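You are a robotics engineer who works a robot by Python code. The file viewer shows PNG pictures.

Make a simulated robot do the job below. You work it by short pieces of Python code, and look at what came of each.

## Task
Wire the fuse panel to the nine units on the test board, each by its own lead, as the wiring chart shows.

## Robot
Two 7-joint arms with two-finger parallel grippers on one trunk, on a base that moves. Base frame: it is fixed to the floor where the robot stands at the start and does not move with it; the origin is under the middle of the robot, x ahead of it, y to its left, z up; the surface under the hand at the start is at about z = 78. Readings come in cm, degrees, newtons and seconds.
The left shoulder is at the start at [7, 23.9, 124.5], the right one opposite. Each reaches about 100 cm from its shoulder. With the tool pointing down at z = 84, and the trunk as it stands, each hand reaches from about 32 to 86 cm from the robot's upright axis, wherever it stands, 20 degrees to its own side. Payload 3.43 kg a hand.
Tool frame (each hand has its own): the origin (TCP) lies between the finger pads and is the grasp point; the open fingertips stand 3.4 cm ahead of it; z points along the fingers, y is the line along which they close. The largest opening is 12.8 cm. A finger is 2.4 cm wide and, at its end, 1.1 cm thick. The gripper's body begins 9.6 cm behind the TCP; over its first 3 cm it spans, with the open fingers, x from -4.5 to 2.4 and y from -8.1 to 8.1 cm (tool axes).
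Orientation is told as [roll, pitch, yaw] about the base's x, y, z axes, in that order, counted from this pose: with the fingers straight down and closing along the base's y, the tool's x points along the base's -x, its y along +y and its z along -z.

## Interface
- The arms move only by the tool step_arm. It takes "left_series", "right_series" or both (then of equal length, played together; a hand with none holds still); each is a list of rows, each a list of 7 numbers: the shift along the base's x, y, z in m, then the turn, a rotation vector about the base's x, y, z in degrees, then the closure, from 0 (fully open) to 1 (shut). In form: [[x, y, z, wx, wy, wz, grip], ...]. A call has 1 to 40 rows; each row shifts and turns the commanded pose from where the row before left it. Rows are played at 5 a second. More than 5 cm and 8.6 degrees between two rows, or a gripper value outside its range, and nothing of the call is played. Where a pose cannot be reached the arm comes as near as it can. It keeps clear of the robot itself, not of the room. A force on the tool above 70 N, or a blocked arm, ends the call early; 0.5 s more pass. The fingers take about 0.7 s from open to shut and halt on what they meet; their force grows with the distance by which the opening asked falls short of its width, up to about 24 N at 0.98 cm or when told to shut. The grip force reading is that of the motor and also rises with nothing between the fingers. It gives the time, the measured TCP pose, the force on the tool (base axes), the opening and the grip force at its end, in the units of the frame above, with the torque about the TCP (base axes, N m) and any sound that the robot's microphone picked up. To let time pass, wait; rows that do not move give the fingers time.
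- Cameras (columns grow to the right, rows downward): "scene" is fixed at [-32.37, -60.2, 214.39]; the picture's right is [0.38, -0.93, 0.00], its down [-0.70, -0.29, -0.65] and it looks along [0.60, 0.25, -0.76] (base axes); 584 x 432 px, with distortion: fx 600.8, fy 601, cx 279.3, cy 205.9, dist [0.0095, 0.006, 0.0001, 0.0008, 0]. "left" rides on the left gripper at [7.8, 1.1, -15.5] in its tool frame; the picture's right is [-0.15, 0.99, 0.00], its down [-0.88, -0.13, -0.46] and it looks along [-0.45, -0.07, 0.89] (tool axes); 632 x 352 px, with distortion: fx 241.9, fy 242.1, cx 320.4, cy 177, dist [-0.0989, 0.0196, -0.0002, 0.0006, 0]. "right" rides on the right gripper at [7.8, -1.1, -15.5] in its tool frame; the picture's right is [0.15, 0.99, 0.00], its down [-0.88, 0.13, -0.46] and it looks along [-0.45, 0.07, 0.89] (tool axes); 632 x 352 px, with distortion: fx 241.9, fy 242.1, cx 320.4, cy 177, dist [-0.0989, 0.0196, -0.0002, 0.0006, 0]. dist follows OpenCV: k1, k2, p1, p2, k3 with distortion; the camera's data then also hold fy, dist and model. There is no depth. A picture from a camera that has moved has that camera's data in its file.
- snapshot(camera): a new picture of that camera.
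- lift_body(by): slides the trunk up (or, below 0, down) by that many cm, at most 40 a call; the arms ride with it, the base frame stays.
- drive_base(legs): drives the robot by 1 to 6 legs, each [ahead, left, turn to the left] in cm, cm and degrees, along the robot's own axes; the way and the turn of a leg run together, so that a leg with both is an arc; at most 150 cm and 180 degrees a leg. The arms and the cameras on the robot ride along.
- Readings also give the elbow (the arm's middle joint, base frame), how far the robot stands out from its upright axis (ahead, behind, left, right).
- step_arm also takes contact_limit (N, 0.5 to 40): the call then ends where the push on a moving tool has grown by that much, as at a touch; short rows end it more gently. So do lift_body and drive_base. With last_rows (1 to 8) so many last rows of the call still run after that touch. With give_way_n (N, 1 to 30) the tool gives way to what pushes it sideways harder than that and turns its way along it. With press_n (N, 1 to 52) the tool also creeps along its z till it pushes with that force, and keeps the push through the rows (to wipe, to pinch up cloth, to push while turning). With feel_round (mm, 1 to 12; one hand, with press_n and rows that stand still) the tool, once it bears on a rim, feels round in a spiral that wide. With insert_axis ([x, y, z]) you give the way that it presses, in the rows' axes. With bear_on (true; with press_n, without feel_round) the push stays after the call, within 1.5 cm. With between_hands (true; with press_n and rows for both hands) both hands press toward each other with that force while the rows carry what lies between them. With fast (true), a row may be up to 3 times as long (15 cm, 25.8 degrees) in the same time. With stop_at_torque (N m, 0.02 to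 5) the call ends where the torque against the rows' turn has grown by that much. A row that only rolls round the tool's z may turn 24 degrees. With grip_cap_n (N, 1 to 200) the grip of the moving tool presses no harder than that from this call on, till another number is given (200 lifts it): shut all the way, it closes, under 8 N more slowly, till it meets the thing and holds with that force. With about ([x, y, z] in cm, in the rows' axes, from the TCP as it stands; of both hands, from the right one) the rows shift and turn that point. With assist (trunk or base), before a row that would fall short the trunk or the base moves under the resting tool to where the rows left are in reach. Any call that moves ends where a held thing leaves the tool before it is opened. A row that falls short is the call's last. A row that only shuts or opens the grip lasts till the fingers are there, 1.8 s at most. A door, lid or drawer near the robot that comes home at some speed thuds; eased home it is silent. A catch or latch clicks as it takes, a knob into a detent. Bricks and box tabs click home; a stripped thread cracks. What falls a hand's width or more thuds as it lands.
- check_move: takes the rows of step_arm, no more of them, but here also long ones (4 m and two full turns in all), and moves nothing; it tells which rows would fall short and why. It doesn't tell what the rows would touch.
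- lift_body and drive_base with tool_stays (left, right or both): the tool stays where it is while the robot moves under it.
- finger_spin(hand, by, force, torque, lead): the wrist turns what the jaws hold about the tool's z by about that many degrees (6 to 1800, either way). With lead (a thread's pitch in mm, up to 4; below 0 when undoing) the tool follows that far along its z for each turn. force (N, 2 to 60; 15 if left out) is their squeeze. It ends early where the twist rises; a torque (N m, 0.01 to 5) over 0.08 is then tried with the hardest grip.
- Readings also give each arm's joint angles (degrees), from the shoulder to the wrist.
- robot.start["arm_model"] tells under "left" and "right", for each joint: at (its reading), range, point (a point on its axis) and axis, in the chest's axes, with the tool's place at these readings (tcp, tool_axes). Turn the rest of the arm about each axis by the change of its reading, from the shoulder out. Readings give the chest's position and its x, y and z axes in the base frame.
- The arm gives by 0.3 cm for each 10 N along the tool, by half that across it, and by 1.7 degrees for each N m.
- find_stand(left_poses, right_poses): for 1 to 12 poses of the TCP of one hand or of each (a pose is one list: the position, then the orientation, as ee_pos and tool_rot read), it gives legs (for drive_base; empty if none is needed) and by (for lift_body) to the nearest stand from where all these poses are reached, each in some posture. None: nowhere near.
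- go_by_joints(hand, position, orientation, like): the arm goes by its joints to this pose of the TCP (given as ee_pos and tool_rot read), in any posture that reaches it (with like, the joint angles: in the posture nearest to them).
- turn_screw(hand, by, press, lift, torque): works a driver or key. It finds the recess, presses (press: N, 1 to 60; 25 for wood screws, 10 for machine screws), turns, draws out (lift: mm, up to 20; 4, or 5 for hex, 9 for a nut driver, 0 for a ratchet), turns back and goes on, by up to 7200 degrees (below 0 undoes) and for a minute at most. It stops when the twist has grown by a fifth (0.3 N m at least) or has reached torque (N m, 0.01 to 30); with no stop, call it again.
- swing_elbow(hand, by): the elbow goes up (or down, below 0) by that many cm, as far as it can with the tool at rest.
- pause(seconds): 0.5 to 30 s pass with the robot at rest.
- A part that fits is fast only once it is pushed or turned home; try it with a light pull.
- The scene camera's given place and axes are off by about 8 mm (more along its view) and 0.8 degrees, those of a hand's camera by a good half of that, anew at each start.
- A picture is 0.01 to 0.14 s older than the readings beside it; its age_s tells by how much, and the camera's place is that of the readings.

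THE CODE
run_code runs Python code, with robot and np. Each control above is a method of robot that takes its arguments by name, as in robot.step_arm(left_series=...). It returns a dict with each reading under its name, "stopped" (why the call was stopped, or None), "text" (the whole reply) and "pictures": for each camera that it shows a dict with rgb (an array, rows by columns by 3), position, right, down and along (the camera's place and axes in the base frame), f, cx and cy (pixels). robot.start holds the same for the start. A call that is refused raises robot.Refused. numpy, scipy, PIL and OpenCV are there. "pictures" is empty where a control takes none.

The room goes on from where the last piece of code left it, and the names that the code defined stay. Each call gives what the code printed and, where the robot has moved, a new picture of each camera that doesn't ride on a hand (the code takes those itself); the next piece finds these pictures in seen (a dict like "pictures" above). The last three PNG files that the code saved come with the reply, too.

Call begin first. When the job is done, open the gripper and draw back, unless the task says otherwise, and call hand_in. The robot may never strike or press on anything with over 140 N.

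Request:
begin()

```text
The code runs in /workdir/runs/start0.
clock: 0.0
left_ee_pos: [47.14, 22.7, 134.11]
left_tool_rot: [-0.2, 0.2, -0.1]
left_contact_force: [0.4, 0.9, 0.5]
left_ft_torque: [0.03, -0.02, -0.04]
left_finger_gap: 12.77
left_finger_force: 0.1
left_joint angles: [119.5, 42.3, -74.8, 106.1, 123.6, -115.1, 74.4]
left_elbow: [36.04, 50.43, 141.79]
right_ee_pos: [49.95, -15.61, 135.84]
right_tool_rot: [0.0, 0.2, 0.1]
right_contact_force: [0.3, 0.0, -0.7]
right_ft_torque: [0.0, 0.02, -0.02]
right_finger_gap: 12.81
right_finger_force: 0.2
right_joint angles: [122.0, 32.5, -78.3, 97.8, -57.1, 112.6, -105.1]
right_elbow: [38.79, -44.29, 145.1]
trunk travel left (down, up): [-72.5, 21.5]
robot x, y, heading: [0.11, -0.03, 0.0]
stands out: [54.8, 29.9, 58.4, 51.9]
chest position: [0.59, 0.05, 124.49]
chest axes: [[1.0, 0.0, -0.0038], [0.0, 1.0, -0.0003], [0.0038, 0.0003, 1.0]]
at 0 s; pictures: scene
```

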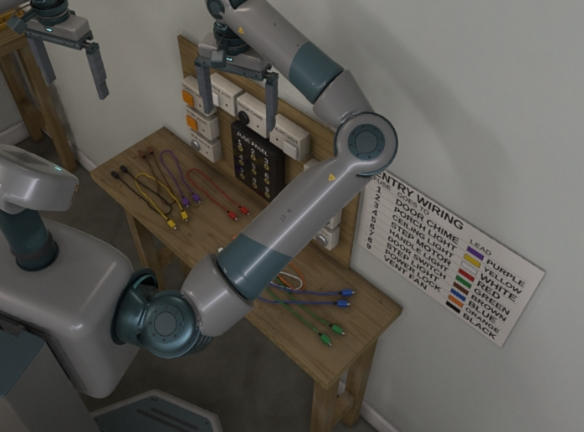

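```python
from PIL import Image
import cv2, json
def save(p,name,scale=1,crop=None):
    im=Image.fromarray(p['rgb'] if isinstance(p,dict) else p)
    if crop: im=im.crop(crop)
    if scale!=1: im=im.resize((int(im.width*scale),int(im.height*scale)),Image.LANCZOS)
    im.save(name)
print(robot.start.keys())
print(robot.start['arm_model'])
s=robot.snapshot(camera='scene'); print(s.keys()); print({k:v for k,v in s['pictures']['scene'].items() if k!='rgb'})
save(s['pictures']['scene'],'scene.png',2.5)
for h in ['left','right']:
    r=robot.snapshot(camera=h); print({k:v for k,v in r['pictures'][h].items() if k!='rgb'})
    save(r['pictures'][h],h+'.png',2)
```

```text
dict_keys(['stopped', 'text', 'clock', 'left_ee_pos', 'left_tool_rot', 'left_contact_force', 'left_ft_torque', 'left_finger_gap', 'left_finger_force', 'left_joint angles', 'left_elbow', 'right_ee_pos', 'right_tool_rot', 'right_contact_force', 'right_ft_torque', 'right_finger_gap', 'right_finger_force', 'right_joint angles', 'right_elbow', 'trunk travel left (down, up)', 'robot x, y, heading', 'stands out', 'chest position', 'chest axes', 'pictures', 'arm_model'])
{'left': {'at': [119.51, 42.32, -74.78, 106.06, 123.57, -115.12, 74.43], 'range': [[-66.0, 170.0], [-23.0, 147.0], [-147.0, 147.0], [2.0, 144.0], [-164.0, 164.0], [-115.0, 115.0], [-172.0, 172.0]], 'point': [[6.52, 16.29, 0.07], [6.52, 23.91, 0.07], [14.77, 32.56, 4.78], [35.44, 50.42, 17.58], [40.43, 42.49, 23.83], [45.91, 22.54, 33.6], [45.94, 22.53, 28.1]], 'axis': [[0.0, -1.0, -0.0003], [-0.496, -0.0003, 0.8683], [-0.642, -0.6732, -0.3669], [0.6321, -0.1939, -0.7502], [-0.2394, 0.8719, -0.4271], [-0.9636, -0.2674, -0.0057], [-0.0062, 0.0013, 1.0]], 'slides': [False, False, False, False, False, False, False], 'tcp': [46.06, 22.51, 10.01], 'tool_axes':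 [[-1.0, 0.001, -0.0063], [0.001, 1.0, -0.0012], [0.0062, -0.0013, -1.0]]}, 'right': {'at': [121.98, 32.5, -78.34, 97.79, -57.09, 112.62, -105.08], 'range': [[-66.0, 170.0], [-23.0, 147.0], [-147.0, 147.0], [2.0, 144.0], [-164.0, 164.0], [-115.0, 115.0], [-172.0, 172.0]], 'point': [[6.52, -16.37, 0.06], [6.52, -23.98, 0.05], [15.7, -30.89, 5.83], [38.2, -44.31, 20.77], [43.22, -36.08, 26.59], [48.66, -15.68, 35.44], [48.69, -15.68, 29.94]], 'axis': [[0.0, -1.0, -0.0003], [0.5329, 0.0003, -0.8462], [0.7137, -0.5374, 0.4493], [-0.6137, -0.1707, 0.7708], [0.2377, 0.8911, 0.3866], [-0.9655, 0.2603, -0.0063], [0.0066, 0.0003, -1.0]], 'slides': [False, False, False, False, False, False, False], 'tcp': [48.81, -15.68, 11.84], 'tool_axes': [[-1.0, 0.0002, -0.0066], [0.0002, 1.0, 0.0003], [0.0066, 0.0003, -1.0]]}}
dict_keys(['stopped', 'text', 'taken', 'pictures'])
{'position': array([-32.37, -60.2 , 214.39]), 'right': array([ 0.3784, -0.9256,  0.    ]), 'down': array([-0.7033, -0.2875, -0.6501]), 'along': array([ 0.6018,  0.246 , -0.7598]), 'f': 600.8, 'cx': 279.3, 'cy': 205.9, 'fy': 601.0, 'dist': array([0.0095, 0.006 , 0.0001, 0.0008, 0.    ]), 'model': 'radial', 'age_s': 0.024}
{'position': array([ 39.32,  23.74, 149.64]), 'right': array([ 0.1483,  0.989 , -0.002 ]), 'down': array([ 0.8809, -0.1312,  0.4546]), 'along': array([ 0.4493, -0.0692, -0.8907]), 'f': 241.9, 'cx': 320.4, 'cy': 177.0, 'fy': 242.1, 'dist': array([-0.0989,  0.0196, -0.0002,  0.0006,  0.    ]), 'model': 'radial', 'age_s': 0.042}
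{'position': array([ 42.03, -16.75, 151.6 ]), 'right': array([-1.462e-01,  9.892e-01,  9.000e-04]), 'down': array([0.8811, 0.1298, 0.4548]), 'along': array([ 0.4497,  0.0672, -0.8906]), 'f': 241.9, 'cx': 320.4, 'cy': 177.0, 'fy': 242.1, 'dist': array([-0.0989,  0.0196, -0.0002,  0.0006,  0.    ]), 'model': 'radial', 'age_s': 0.039}
at 0 s; pictures: scene.png, left.png, right.png
```

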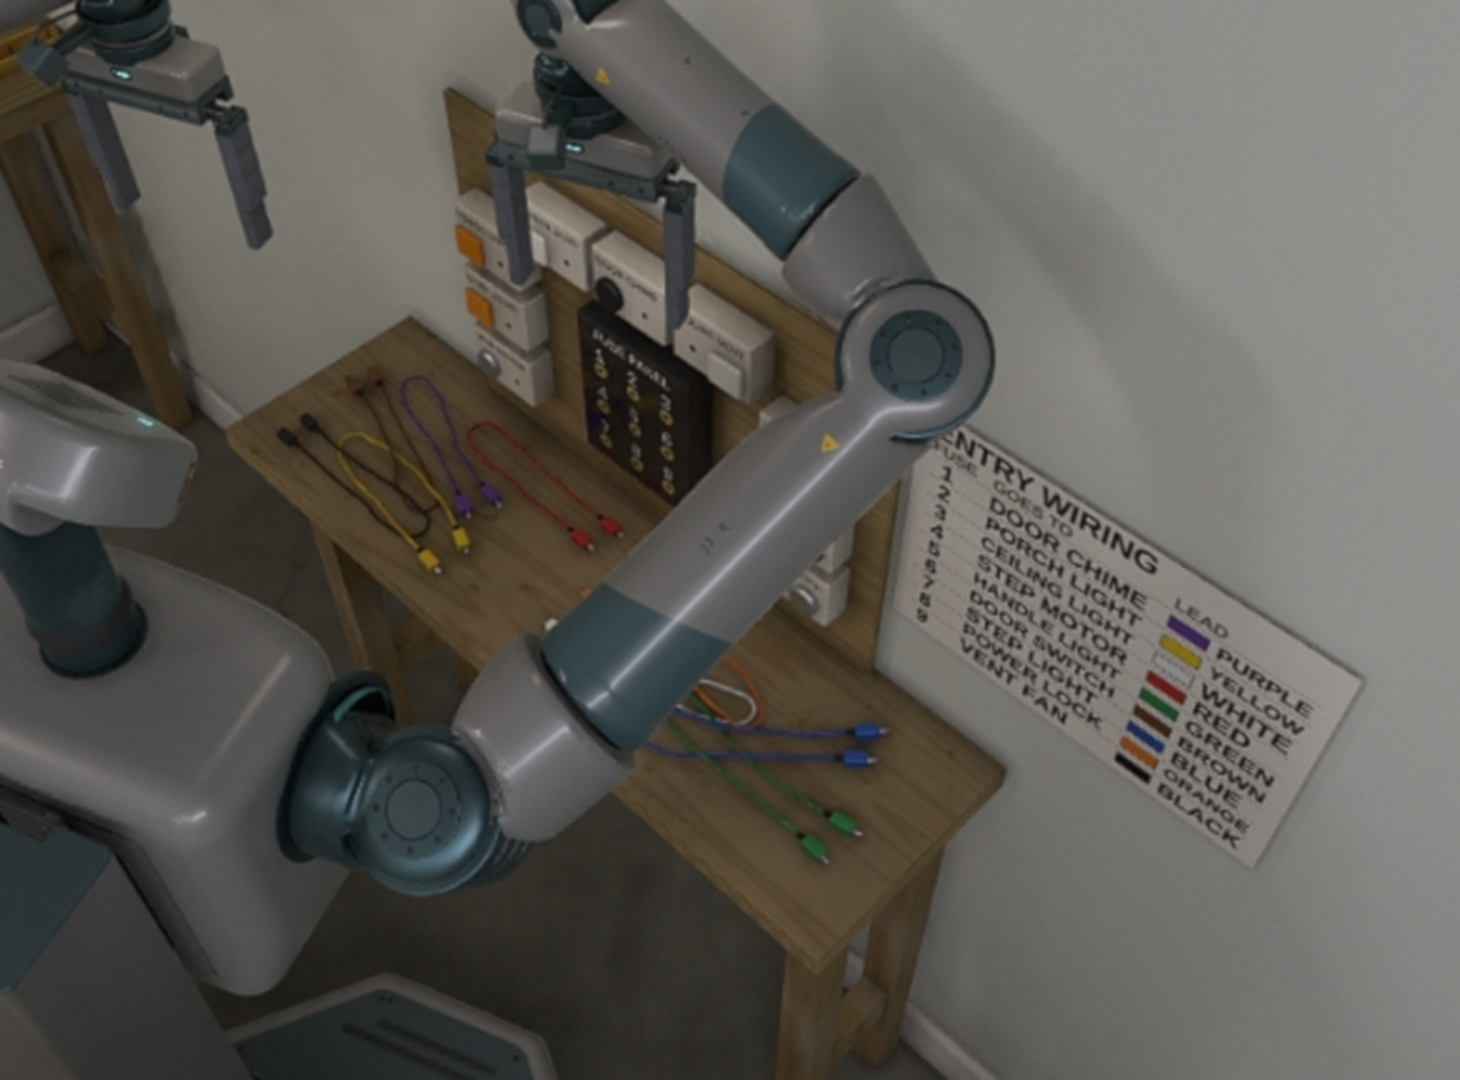

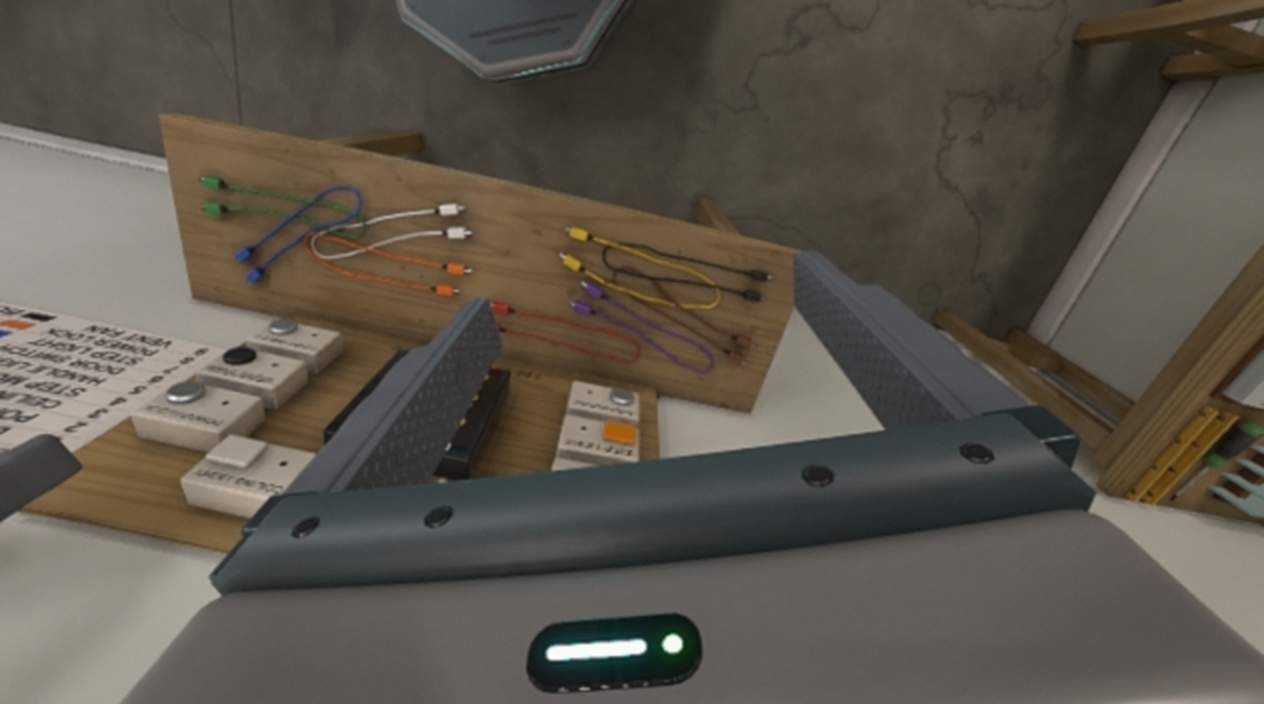

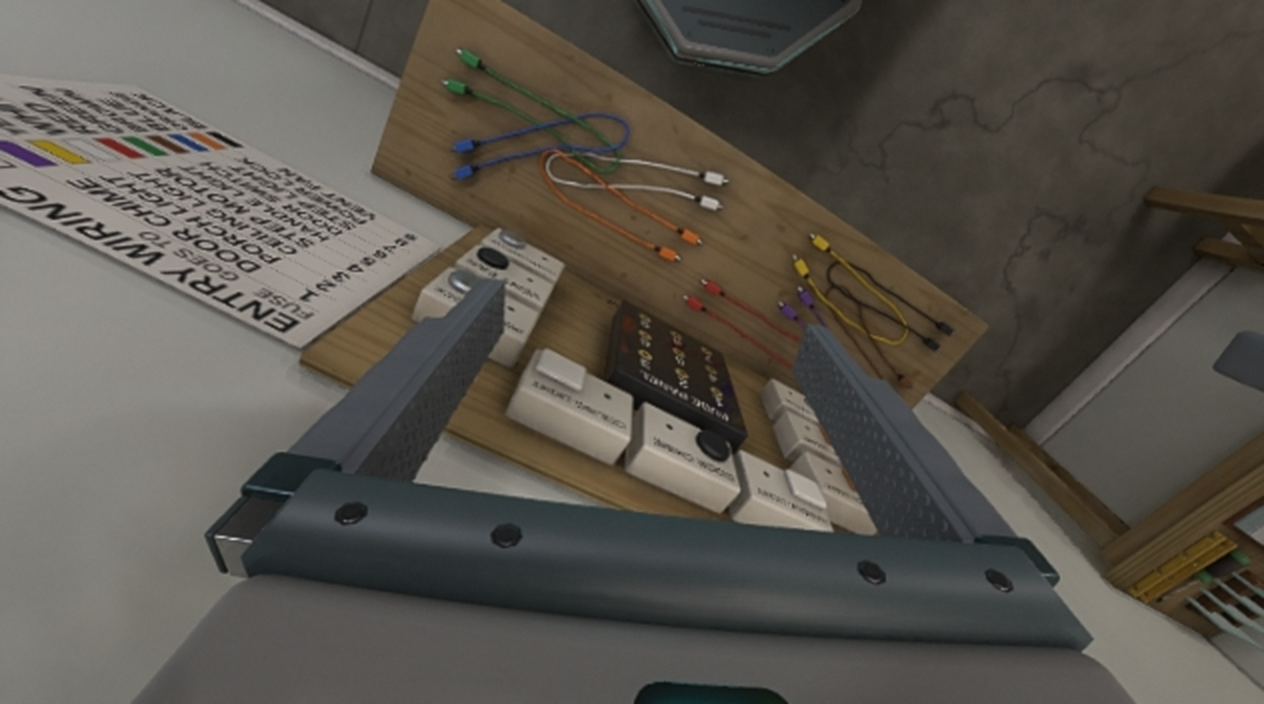

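```python
from scipy.spatial.transform import Rotation as Rot
np.set_printoptions(precision=2,suppress=True,linewidth=160)
def Kof(p): return np.array([[p['f'],0,p['cx']],[0,p['fy'],p['cy']],[0,0,1]])
def Rc(p):
    M=np.array([p['right'],p['down'],p['along']]).T
    u,s,vt=np.linalg.svd(M); return u@vt
def ray(p,u,v):
    x=cv2.undistortPointsIter(np.array([[[u,v]]],float),Kof(p),np.array(p['dist']),None,None,(cv2.TERM_CRITERIA_COUNT|cv2.TERM_CRITERIA_EPS,50,1e-9))[0,0]
    d=Rc(p)@np.array([x[0],x[1],1]); return np.array(p['position']),d/np.linalg.norm(d)
def onz(p,u,v,z=78):
    o,d=ray(p,u,v); return o+d*(z-o[2])/d[2]
def onplane(p,u,v,p0,n):
    o,d=ray(p,u,v); return o+d*((np.array(p0)-o)@n)/(d@n)
def proj(p,X):
    X=np.atleast_2d(np.array(X,float)); Xc=(X-p['position'])@Rc(p)
    uv,_=cv2.projectPoints(Xc,np.zeros(3),np.zeros(3),Kof(p),np.array(p['dist'])); return uv[:,0,:].squeeze()
def tri(obs):
    A=np.zeros((3,3));b=np.zeros(3);rs=[]
    for p,u,v in obs:
        o,d=ray(p,u,v);M=np.eye(3)-np.outer(d,d);A+=M;b+=M@o;rs.append((o,M))
    X=np.linalg.solve(A,b); return X,[round(float(np.linalg.norm(M@(X-o))),2) for o,M in rs]
def snap(c): return robot.snapshot(camera=c)['pictures'][c]
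S0=snap('scene');L0=snap('left');R0=snap('right')
for nm,uv in dict(FL=(229,433),BL=(412,316),BR=(1003,770),FR=(820,965)).items(): print(nm,onz(S0,uv[0]/2.5,uv[1]/2.5))
for nm,uv in dict(FR=(162,114),BR=(193,297),BL=(753,409),FL=(800,254)).items(): print(nm,onz(L0,uv[0]/2,uv[1]/2))
for nm,uv in dict(BR=(372,172),FL=(988,326)).items(): print(nm,onz(R0,uv[0]/2,uv[1]/2))
print('BR',tri([(S0,1003/2.5,770/2.5),(L0,193/2,297/2),(R0,372/2,172/2)]))
print('FR',tri([(S0,820/2.5,965/2.5),(L0,162/2,114/2)]))
print('board top right',tri([(S0,925/2.5,420/2.5),(R0,302/2,358/2)]))
print('chime btn',tri([(S0,608/2.5,293/2.5),(R0,713/2,445/2)]))
print('ceil',tri([(S0,725/2.5,372/2.5),(R0,560/2,368/2),(L0,235/2,450/2)]))
print('knob LR',tri([(S0,805/2.5,600/2.5),(R0,512/2,238/2),(L0,282/2,326/2)]))
print('knob LL',tri([(S0,488/2.5,362/2.5),(L0,622/2,397/2)]))
```

```text
FL [65.88 43.49 78.  ]
BL [93.67 33.   78.  ]
BR [ 55.27 -58.69  78.  ]
FR [ 27.92 -48.04  78.  ]
FR [ 26.52 -44.93  78.  ]
BR [ 53.45 -55.76  78.  ]
BL [89.23 36.25 78.  ]
FL [62.14 44.68 78.  ]
BR [ 54.98 -55.23  78.  ]
FL [64.97 47.88 78.  ]
BR (array([ 55.1 , -57.67,  76.15]), [1.52, 1.29, 1.35])
FR (array([ 27.28, -47.31,  76.6 ]), [1.32, 1.32])
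board top right (array([ 64.5 , -43.17, 115.79]), [0.3, 0.3])
chime btn (array([ 73.37,  -5.46, 110.53]), [1.35, 1.35])
ceil (array([ 63.79, -22.15, 113.36]), [1.6, 1.26, 1.2])
knob LR (array([ 59.55, -32.96,  87.78]), [1.88, 1.44, 1.34])
knob LL (array([79.74, 14.29, 86.73]), [1.62, 1.62])
at 0 s; pictures: none, as the robot has not moved
```

```python
r=robot.drive_base(legs=[[0,0,-21.5],[0,16,0]])
print(r['text'])
L1=snap('left');R1=snap('right')
save(L1,'left.png',2);save(R1,'right.png',2)
```

```text
clock: 3.1
left_ee_pos: [57.97, 18.63, 134.11]
left_tool_rot: [-0.3, 0.1, -21.6]
left_contact_force: [0.2, 0.7, 0.2]
left_ft_torque: [-0.02, -0.02, -0.01]
left_finger_gap: 12.77
left_finger_force: 0.1
left_joint angles: [119.5, 42.4, -74.8, 106.0, 123.6, -115.2, 74.4]
left_elbow: [58.02, 48.51, 142.0]
right_ee_pos: [46.55, -17.82, 135.93]
right_tool_rot: [-0.1, 0.1, -21.7]
right_contact_force: [0.6, 0.3, 0.7]
right_ft_torque: [0.01, 0.01, 0.0]
right_finger_gap: 12.81
right_finger_force: 0.1
right_joint angles: [122.0, 32.4, -78.4, 97.7, -57.1, 112.7, -105.1]
right_elbow: [25.55, -40.71, 145.18]
trunk travel left (down, up): [-72.5, 21.5]
robot x, y, heading: [5.51, 14.77, -21.4]
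stands out: [54.8, 29.9, 58.6, 51.7]
chest position: [6.41, 14.77, 124.45]
chest axes: [[0.9297, -0.3683, -0.0038], [0.3683, 0.9297, -0.0016], [0.0041, 0.0001, 1.0]]
at 3 s; pictures: scene, left.png, right.png
```

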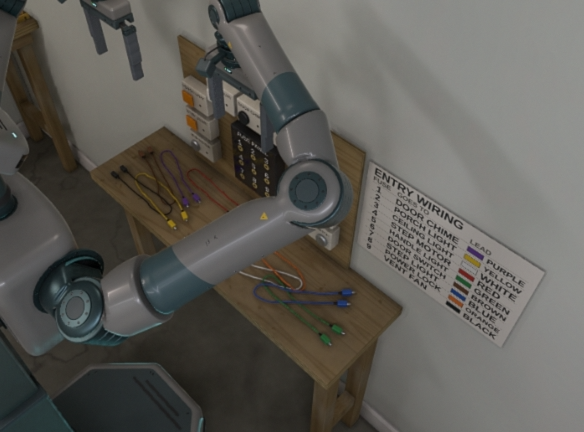

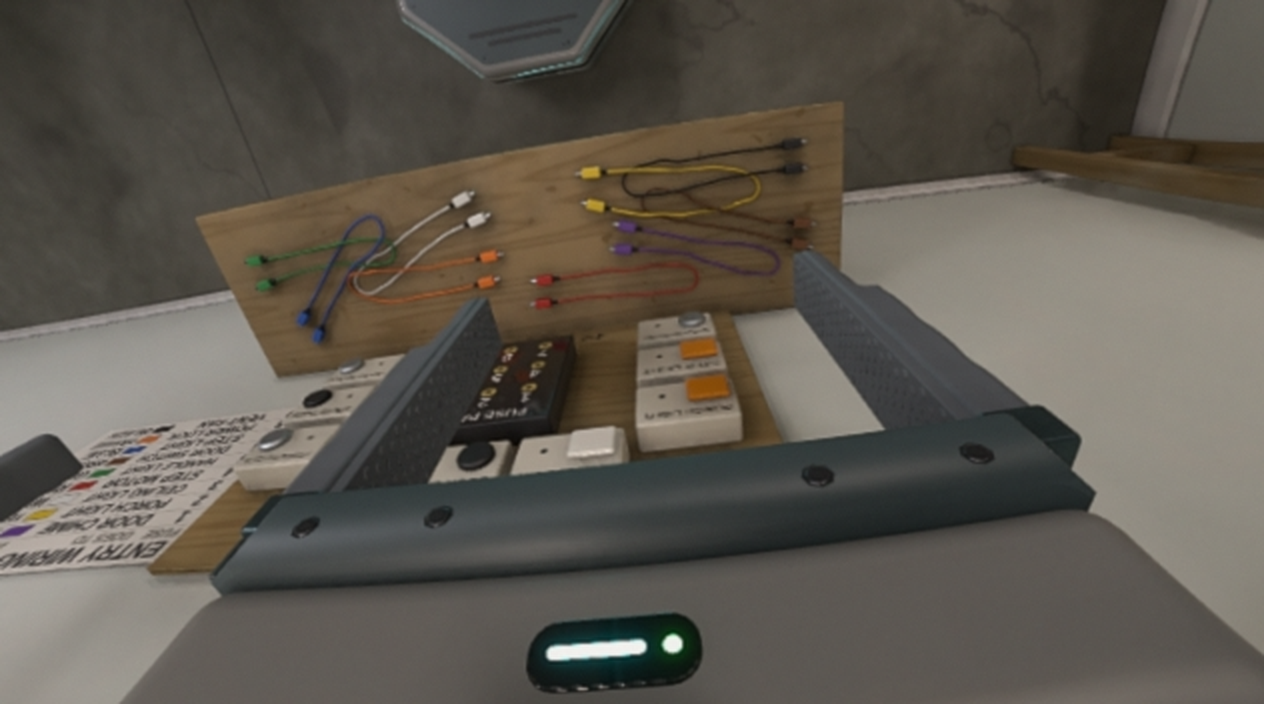

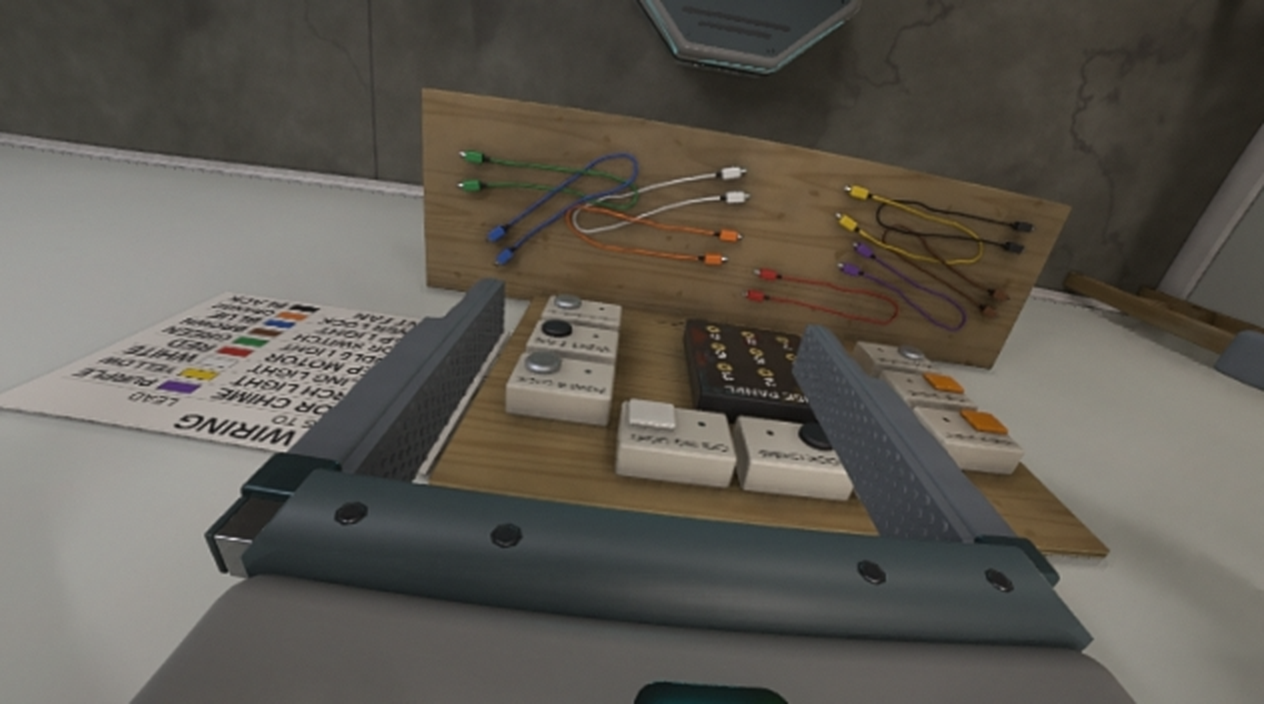

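```python
S1=snap('scene')
# rectify chart
src=np.float32([[372,160],[545,272],[502,347],[358,245]])
dst=np.float32([[0,0],[1200,0],[1200,800],[0,800]])
Hm=cv2.getPerspectiveTransform(src,dst)
save(cv2.warpPerspective(S1['rgb'],Hm,(1200,800),flags=cv2.INTER_CUBIC),'chart.png')
R0m=np.diag([-1.,1,-1])
YAW=-21.5; ORG=np.array([5.5,14.8,0])
RB=Rot.from_euler('z',YAW,degrees=True).as_matrix()
def W(p): return ORG+RB@np.array(p,float)
def B(p): return (np.array(p,float)-ORG)@RB
def rot2R(e): return Rot.from_euler('xyz',e,degrees=True).as_matrix()@R0m
def R2rot(R): return Rot.from_matrix(R@R0m.T).as_euler('xyz',degrees=True)
def ori(tilt,yaw=0,spin=0):
    # bench frame: tilt of the fingers from straight down toward heading yaw; spin about tool z. returns world R
    return RB@Rot.from_euler('z',yaw,degrees=True).as_matrix()@Rot.from_euler('y',-tilt,degrees=True).as_matrix()@R0m@Rot.from_euler('z',spin,degrees=True).as_matrix()
ST={}
def upd(r):
    for k,v in r.items():
        if k not in('pictures',): ST[k]=v
    return r
upd(r)
GR={'left':0.,'right':0.}
def pose(h): return np.array(ST[h+'_ee_pos'],float),rot2R(ST[h+'_tool_rot'])
def mkrows(p0,Ra,p1,Rb,g,ds=3.0,da=6.0,nmin=1):
    dp=np.array(p1)-p0; rv=Rot.from_matrix(Rb@Ra.T).as_rotvec(degrees=True)
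    n=int(max(nmin,np.ceil(np.linalg.norm(dp)/ds),np.ceil(np.linalg.norm(rv)/da)))
    return [list(dp/n/100)+list(rv/n)+[g] for i in range(n)]
def chk(h,pb,R):
    p0,Ra=pose(h)
    return robot.check_move(**{h+'_series':mkrows(p0,Ra,W(pb),R,GR[h],4.5,8)})
for h,sg in(('left',1),('right',-1)):
    print(h,B(pose(h)[0]))
    c=chk(h,[52,sg*14,105],ori(55)); print(c)
```

```text
left [ 47.42  22.79 134.11]
{'stopped': None, 'text': 'left hand would fall short: row 5, 6, 7 (row 5: joint 4 at its end (1 is at the shoulder); short by 1.4 cm and 3.0 degrees; the last pose is in reach with the trunk moved by 10.0 cm; with assist the robot looks for a place from which the rows are in reach)', 'left hand would fall short': 'row 5, 6, 7 (row 5: joint 4 at its end (1 is at the shoulder); short by 1.4 cm and 3.0 degrees; the last pose is in reach with the trunk moved by 10.0 cm; with assist the robot looks for a place from which the rows are in reach)', 'pictures': {}}
right [ 50.15 -15.31 135.93]
{'stopped': None, 'text': 'right hand would fall short: row 6, 7 (row 6: joint 4 at its end (1 is at the shoulder); short by 3.9 cm and 7.0 degrees; the last pose is in reach with the trunk moved by 10.0 cm; with assist the robot looks for a place from which the rows are in reach)', 'right hand would fall short': 'row 6, 7 (row 6: joint 4 at its end (1 is at the shoulder); short by 3.9 cm and 7.0 degrees; the last pose is in reach with the trunk moved by 10.0 cm; with assist the robot looks for a place from which the rows are in reach)', 'pictures': {}}
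at 3 s; pictures: scene, chart.png
```

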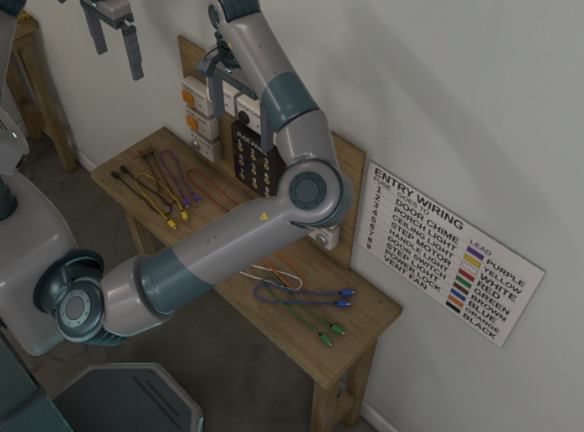

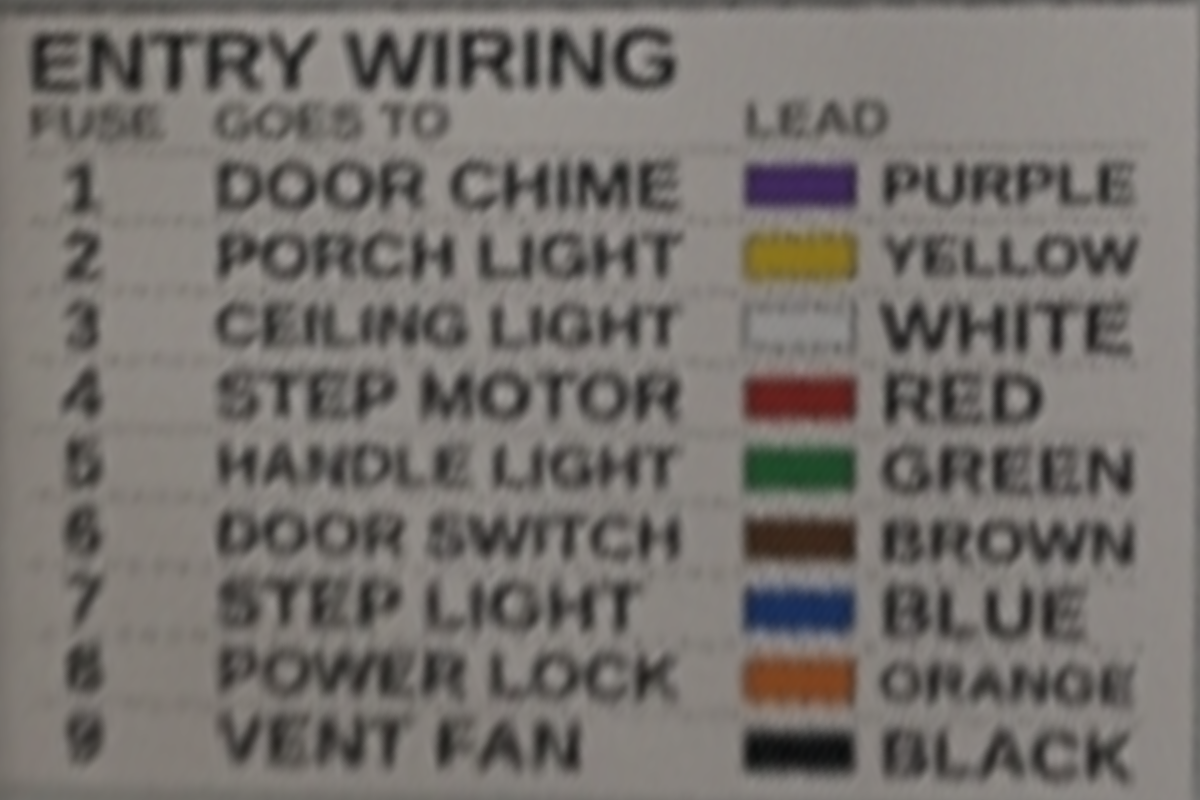

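```python
r=upd(robot.drive_base(legs=[[-12,0,0]]))
print(r['robot x, y, heading'])
for h,sg in(('left',1),('right',-1)):
    print(h,B(pose(h)[0]))
    for pb,t in(([52,sg*14,105],55),([50,sg*14,110],60),([50,sg*14,100],60)):
        c=chk(h,pb,ori(t)); print(pb,c['text'])
```

```text
[-4.83, 18.91, -21.8]
left [ 35.83  22.58 134.07]
[52, 14, 105] every row is in reach
[50, 14, 110] every row is in reach
[50, 14, 100] every row is in reach
right [ 38.42 -15.44 135.89]
[52, -14, 105] every row is in reach
[50, -14, 110] every row is in reach
[50, -14, 100] every row is in reach
at 5 s; pictures: scene
```

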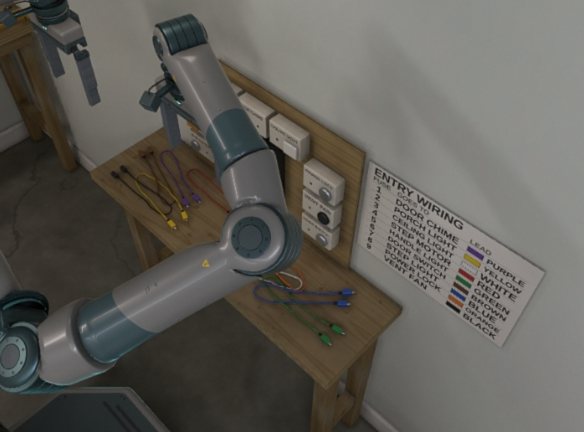

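```python
def play(h,rows,**kw):
    r=None
    for i in range(0,len(rows),40):
        r=upd(robot.step_arm(**{h+'_series':rows[i:i+40]},**kw))
        if r['stopped']: print('STOPPED',r['stopped']); break
    return r
def mv(h,pb,R=None,g=None,ds=3.0,da=6.0,check=True,fix=0,**kw):
    if g is not None: GR[h]=g
    p0,Ra=pose(h)
    if R is None: R=Ra
    if check:
        c=robot.check_move(**{h+'_series':mkrows(p0,Ra,W(pb),R,GR[h],4.5,8)[:40]})
        if 'every row is in reach' not in c['text']: raise RuntimeError(c['text'])
    r=play(h,mkrows(p0,Ra,W(pb),R,GR[h],ds,da),**kw)
    for i in range(fix):
        if r['stopped']: break
        p0,Ra=pose(h)
        r=play(h,mkrows(p0,Ra,W(pb),R,GR[h],ds,da),**kw)
    return r
def rep(h):
    p,R=pose(h); Rb=RB.T@R
    print(h,'pos',B(p),'z',Rb[:,2],'y',Rb[:,1],'F',RB.T@np.array(ST[h+'_contact_force']),'gap',ST[h+'_finger_gap'],'gf',ST[h+'_finger_force'],'J',ST[h+'_joint angles'],'elb',B(ST[h+'_elbow']))
def show(p,name,scale=2,crop=None,flip=True):
    im=Image.fromarray(p['rgb'])
    if crop: im=im.crop(crop)
    im=im.resize((int(im.width*scale),int(im.height*scale)),Image.BICUBIC)
    if flip: im=im.rotate(180)
    im.save(name)
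def grip(h,g):
    GR[h]=g; return play(h,[[0,0,0,0,0,0,g]])
r=mv('left',[48,14,108],ori(58)); rep('left')
r=mv('right',[48,-14,108],ori(58)); rep('right')
print(r['text'])
L2=snap('left');R2=snap('right')
show(L2,'left.png',2.5);show(R2,'right.png',2.5)
```

```text
left pos [ 47.8   13.9  108.15] z [ 0.85  0.   -0.53] y [-0.  1.  0.] F [ 0.31 -0.52  0.2 ] gap 12.77 gf 0.0 J [95.5, 36.2, -104.5, 140.0, 28.2, -96.2, 106.5] elb [ 32.17  46.93 127.15]
right pos [ 47.92 -13.95 108.04] z [ 0.85  0.   -0.53] y [-0.  1. -0.] F [-0.7   0.15 -0.2 ] gap 12.81 gf 0.1 J [99.5, 35.6, -109.3, 139.5, -151.3, 93.1, -70.7] elb [ 31.72 -46.2  129.55]
clock: 11.7
left_ee_pos: [55.04, 10.29, 108.26]
left_tool_rot: [0.2, -57.9, -21.5]
left_contact_force: [-0.9, -0.6, 0.0]
left_ft_torque: [-0.01, 0.03, -0.01]
left_finger_gap: 12.77
left_finger_force: 0.0
left_joint angles: [96.3, 36.1, -105.2, 140.0, 28.5, -95.8, 107.1]
left_elbow: [52.31, 46.18, 127.5]
right_ee_pos: [44.97, -15.74, 108.04]
right_tool_rot: [-0.2, -57.9, -21.1]
right_contact_force: [-0.6, 0.4, -0.2]
right_ft_torque: [0.01, -0.01, 0.04]
right_finger_gap: 12.81
right_finger_force: 0.1
right_joint angles: [99.5, 35.6, -109.3, 139.5, -151.3, 93.1, -70.7]
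right_elbow: [18.08, -39.81, 129.55]
right joints allow a turn about the tool's z of: [280.0, -130.0]
trunk travel left (down, up): [-72.5, 21.5]
robot x, y, heading: [-4.84, 18.92, -21.8]
stands out: [63.0, 29.9, 54.3, 54.1]
chest position: [-4.67, 18.89, 124.57]
chest axes: [[0.9296, -0.3686, -0.0039], [0.3686, 0.9296, 0.0], [0.0037, -0.0014, 1.0]]
at 12 s; pictures: scene, left.png, right.png
```

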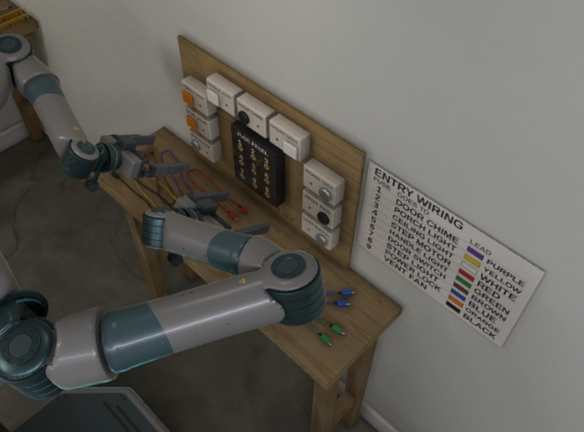

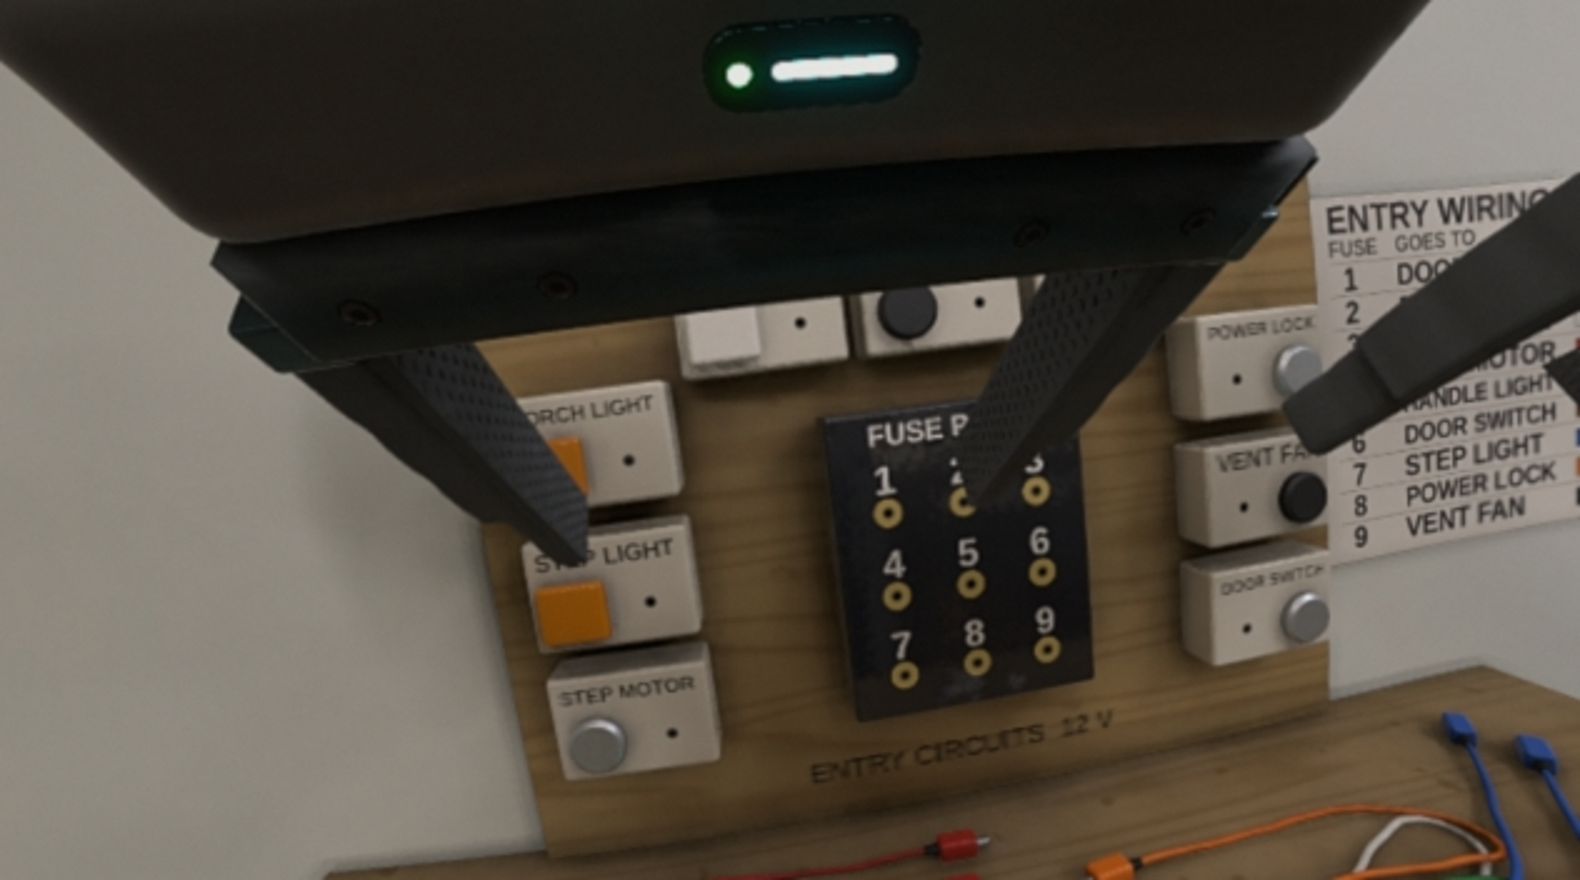

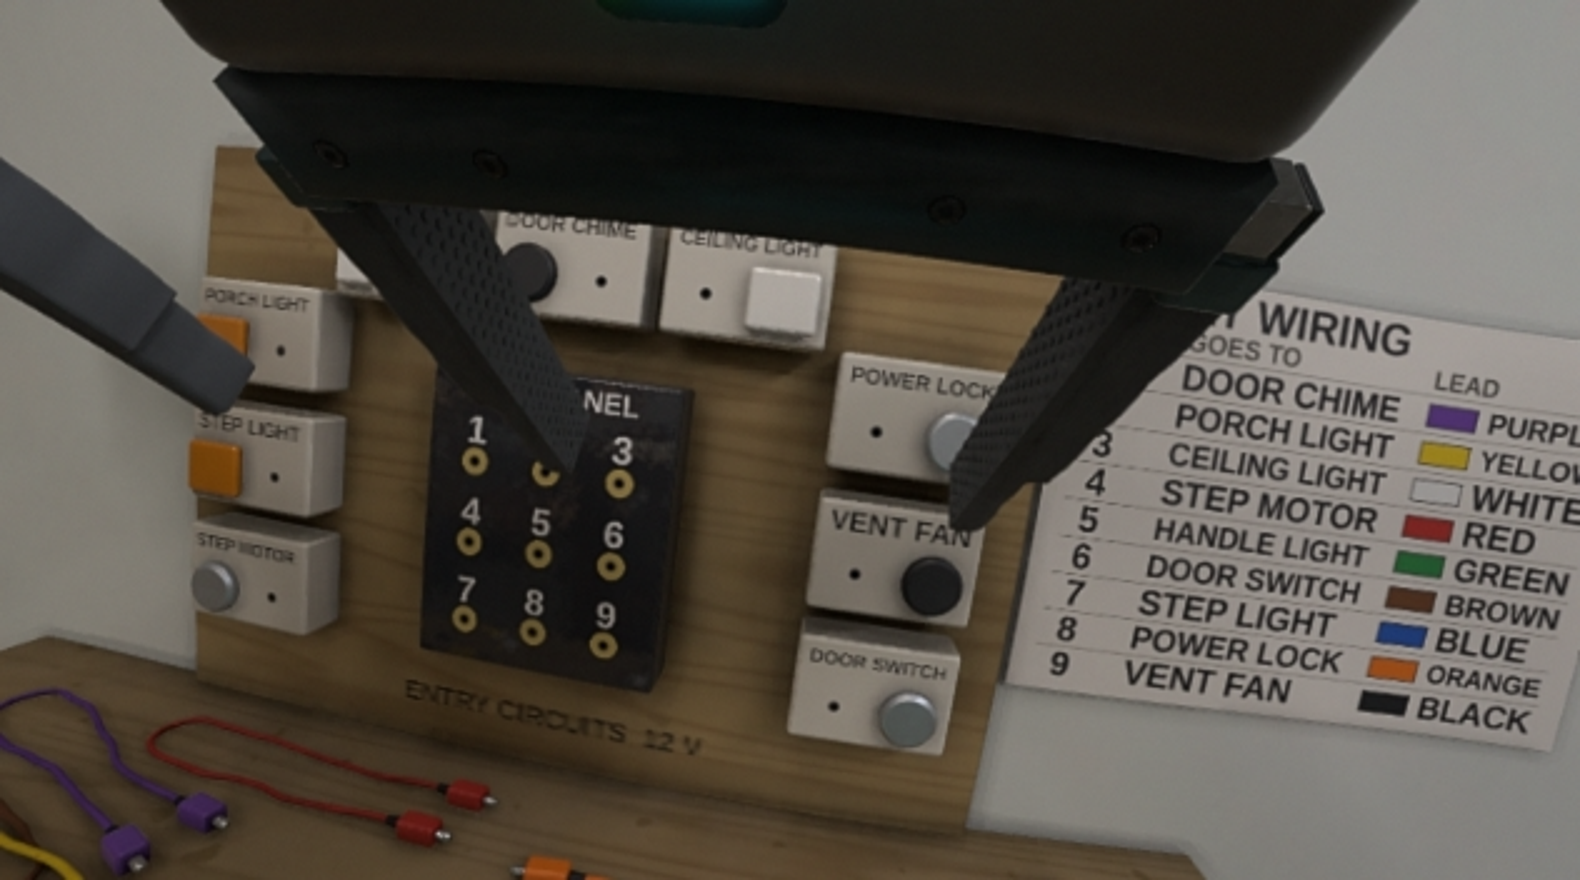

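```python
def unflip(x,y,scale=2.5,crop=(0,0,632,352)):
    w=(crop[2]-crop[0]);h=(crop[3]-crop[1])
    return crop[0]+w-(x+0.5)/scale-0.5, crop[1]+h-(y+0.5)/scale-0.5
Lp={'1':(888,513),'3':(1036,491),'4':(897,596),'5':(970,583),'6':(1042,571),'7':(904,674),'8':(977,662),'9':(1047,650),'porch':(629,460),'steplight':(650,601),'motor':(672,733),'handle':(800,322),'chime':(979,302),'lock':(1237,379),'fan':(1244,506),'switch':(1247,628)}
Rp={'1':(474,461),'3':(619,483),'4':(469,541),'5':(538,553),'6':(611,566),'7':(464,618),'8':(532,631),'9':(603,644),'porch':(280,350),'steplight':(274,477),'motor':(271,597),'chime':(601,281),'ceiling':(705,293),'lock':(876,431),'fan':(854,574),'switch':(833,706)}
J0={}
for k in Lp:
    if k in Rp:
        X,e=tri([(L2,*unflip(*Lp[k])),(R2,*unflip(*Rp[k]))]); J0[k]=X; print(k,B(X),e)
n=RB[:,0]
J0['handle']=onplane(L2,*unflip(*Lp['handle']),J0['chime'],n);J0['ceiling']=onplane(R2,*unflip(*Rp['ceiling']),J0['chime'],n);J0['2']=(J0['1']+J0['3'])/2
print(B(J0['handle']),B(J0['ceiling']))
print({k:v for k,v in L2.items() if k!='rgb'})
print(robot.snapshot(camera='left')['taken'])
```

```text
1 [ 66.76   6.58 101.57] [0.57, 0.57]
3 [ 66.86  -3.23 101.53] [0.58, 0.58]
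4 [66.72  6.58 96.22] [0.58, 0.58]
5 [66.81  1.74 96.22] [0.55, 0.55]
6 [66.85 -3.21 96.17] [0.53, 0.53]
7 [66.69  6.64 90.91] [0.53, 0.53]
8 [66.7   1.75 90.88] [0.56, 0.56]
9 [66.75 -3.14 90.81] [0.6, 0.6]
porch [ 66.7   21.74 107.03] [0.65, 0.65]
steplight [66.56 21.74 98.29] [0.59, 0.59]
motor [66.32 21.67 89.64] [0.58, 0.58]
chime [ 66.98  -0.75 113.81] [0.56, 0.56]
lock [ 66.78 -18.53 106.92] [0.53, 0.53]
fan [ 66.73 -18.47  98.12] [0.48, 0.48]
switch [ 66.72 -18.43  89.3 ] [0.5, 0.5]
[ 66.98  10.58 113.26] [ 66.98  -7.31 114.34]
{'position': array([ 39.43,  17.65, 109.9 ]), 'right': array([0.43, 0.89, 0.12]), 'down': array([ 0.03, -0.15,  0.99]), 'along': array([ 0.9 , -0.42, -0.09]), 'f': 241.9, 'cx': 320.4, 'cy': 177.0, 'fy': 242.1, 'dist': array([-0.1 ,  0.02, -0.  ,  0.  ,  0.  ]), 'model': 'radial', 'age_s': 0.037}
at 12 s; pictures: none, as the robot has not moved
```

```python
def shot(h):
    r=robot.snapshot(camera=h); p=r['pictures'][h]; p['hand']=h; p['tcp'],p['Rt']=pose(h); p['J']=list(ST[h+'_joint angles']); return p
def rest(t=0.5): return upd(robot.pause(seconds=t))
r=upd(robot.lift_body(by=6))
mv('right',[42,-36,114],ori(40)); rep('right')
VL=[]
views=[((55,14,100),55,0,0),((55,2,100),55,0,0),((55,-10,100),55,-10,0),((55,2,114),55,0,0),((54,8,108),70,-25,0),((54,4,104),58,18,0),((54,2,104),50,0,30),((54,2,104),50,0,-30),((57,2,96),42,0,0),((57,20,100),45,0,0),((57,20,112),60,-10,15),((57,6,118),60,0,0)]
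for pb,t,y,s in views:
    try:
        mv('left',pb,ori(t,y,s)); rest(); VL.append(shot('left')); rep('left')
    except RuntimeError as e: print(pb,e)
def mosaic(ps,name,cols=3,scale=0.8,flip=True):
    ims=[Image.fromarray(p['rgb'] if isinstance(p,dict) else p) for p in ps]
    if flip: ims=[i.rotate(180) for i in ims]
    w,h=int(ims[0].width*scale),int(ims[0].height*scale)
    M=Image.new('RGB',(w*cols,h*((len(ims)+cols-1)//cols)))
    for i,im in enumerate(ims): M.paste(im.resize((w,h),Image.BICUBIC),((i%cols)*w,(i//cols)*h))
    M.save(name)
mosaic(VL,'m.png')
```

```text
right pos [ 42.12 -36.12 114.17] z [ 0.65  0.   -0.76] y [0. 1. 0.] F [-0.47 -0.72 -0.6 ] gap 12.81 gf 0.1 J [112.6, 75.5, -112.3, 140.4, -125.0, 69.7, -107.8] elb [  8.53 -64.58 134.79]
left pos [ 54.96  14.08 100.13] z [ 0.82  0.   -0.57] y [0. 1. 0.] F [-0.61 -0.35  0.3 ] gap 12.77 gf 0.1 J [83.4, 34.4, -111.9, 120.8, 14.7, -80.2, 105.9] elb [ 32.46  45.72 125.65]
left pos [55.05  1.99 99.81] z [ 0.82  0.   -0.57] y [-0.  1. -0.] F [ 0.26 -0.11 -0.1 ] gap 12.77 gf 0.1 J [81.7, 18.2, -108.3, 112.8, 19.8, -87.4, 107.8] elb [ 36.79  34.45 123.54]
left pos [ 54.99 -10.02 100.07] z [ 0.81 -0.14 -0.58] y [0.17 0.98 0.  ] F [-0.39  0.71 -0.3 ] gap 12.77 gf 0.0 J [81.8, 6.7, -107.4, 103.7, 21.2, -81.1, 102.9] elb [ 37.97  26.28 123.62]
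left pos [ 54.81   1.93 113.96] z [ 0.82 -0.   -0.57] y [ 0.  1. -0.] F [0.39 0.37 1.  ] gap 12.77 gf 0.0 J [94.9, 20.0, -99.7, 118.9, 35.9, -91.5, 102.7] elb [ 36.97  35.43 132.77]
left pos [ 53.98   8.19 108.11] z [ 0.85 -0.4  -0.34] y [0.43 0.9  0.  ] F [-0.39  0.17 -0.2 ] gap 12.77 gf 0.0 J [85.3, 40.7, -109.8, 126.8, -2.7, -60.8, 97.3] elb [ 29.88  49.9  126.52]
left pos [ 54.18   3.96 103.89] z [ 0.81  0.26 -0.53] y [-0.31  0.95 -0.  ] F [-0.21 -1.37  0.1 ] gap 12.77 gf 0.1 J [78.0, 14.1, -98.8, 111.8, 21.5, -109.3, 111.1] elb [ 36.82  31.08 121.08]
left pos [ 53.89   2.01 103.84] z [ 0.77  0.   -0.64] y [0.32 0.87 0.38] F [-0.94  0.49  0.2 ] gap 12.77 gf 0.0 J [88.1, 18.6, -106.5, 116.0, 31.1, -87.6, 76.9] elb [ 37.2   34.84 128.43]
left pos [ 54.03   1.91 104.23] z [ 0.76  0.   -0.65] y [-0.33  0.87 -0.38] F [ 0.13 -0.06  0.1 ] gap 12.77 gf 0.1 J [73.6, 20.3, -88.1, 115.6, 24.6, -95.8, 120.8] elb [ 35.38  35.82 118.61]
left pos [57.1   1.97 96.07] z [ 0.67  0.   -0.74] y [0. 1. 0.] F [0.5  0.09 0.6 ] gap 12.77 gf 0.0 J [76.5, 19.2, -98.8, 103.6, 31.4, -80.8, 94.1] elb [ 35.89  34.8  120.32]
left pos [56.76 19.99 99.82] z [ 0.7  -0.   -0.71] y [ 0.  1. -0.] F [-0.37 -0.15  0.  ] gap 12.77 gf 0.0 J [80.6, 43.6, -100.0, 116.9, 30.1, -71.4, 87.8] elb [ 28.34  51.18 123.97]
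left pos [ 57.02  20.07 111.92] z [ 0.85 -0.15 -0.5 ] y [0.3  0.93 0.22] F [0.59 0.13 0.  ] gap 12.77 gf 0.0 J [90.2, 50.5, -102.3, 125.8, 21.0, -64.2, 72.1] elb [ 25.37  54.86 130.11]
left pos [ 57.12   5.96 118.19] z [ 0.87  0.   -0.5 ] y [-0.  1. -0.] F [-0.24  0.87 -1.3 ] gap 12.77 gf 0.1 J [90.6, 26.0, -91.7, 120.4, 29.8, -93.3, 93.8] elb [ 35.62  40.15 131.27]
at 45 s; pictures: scene, m.png
```

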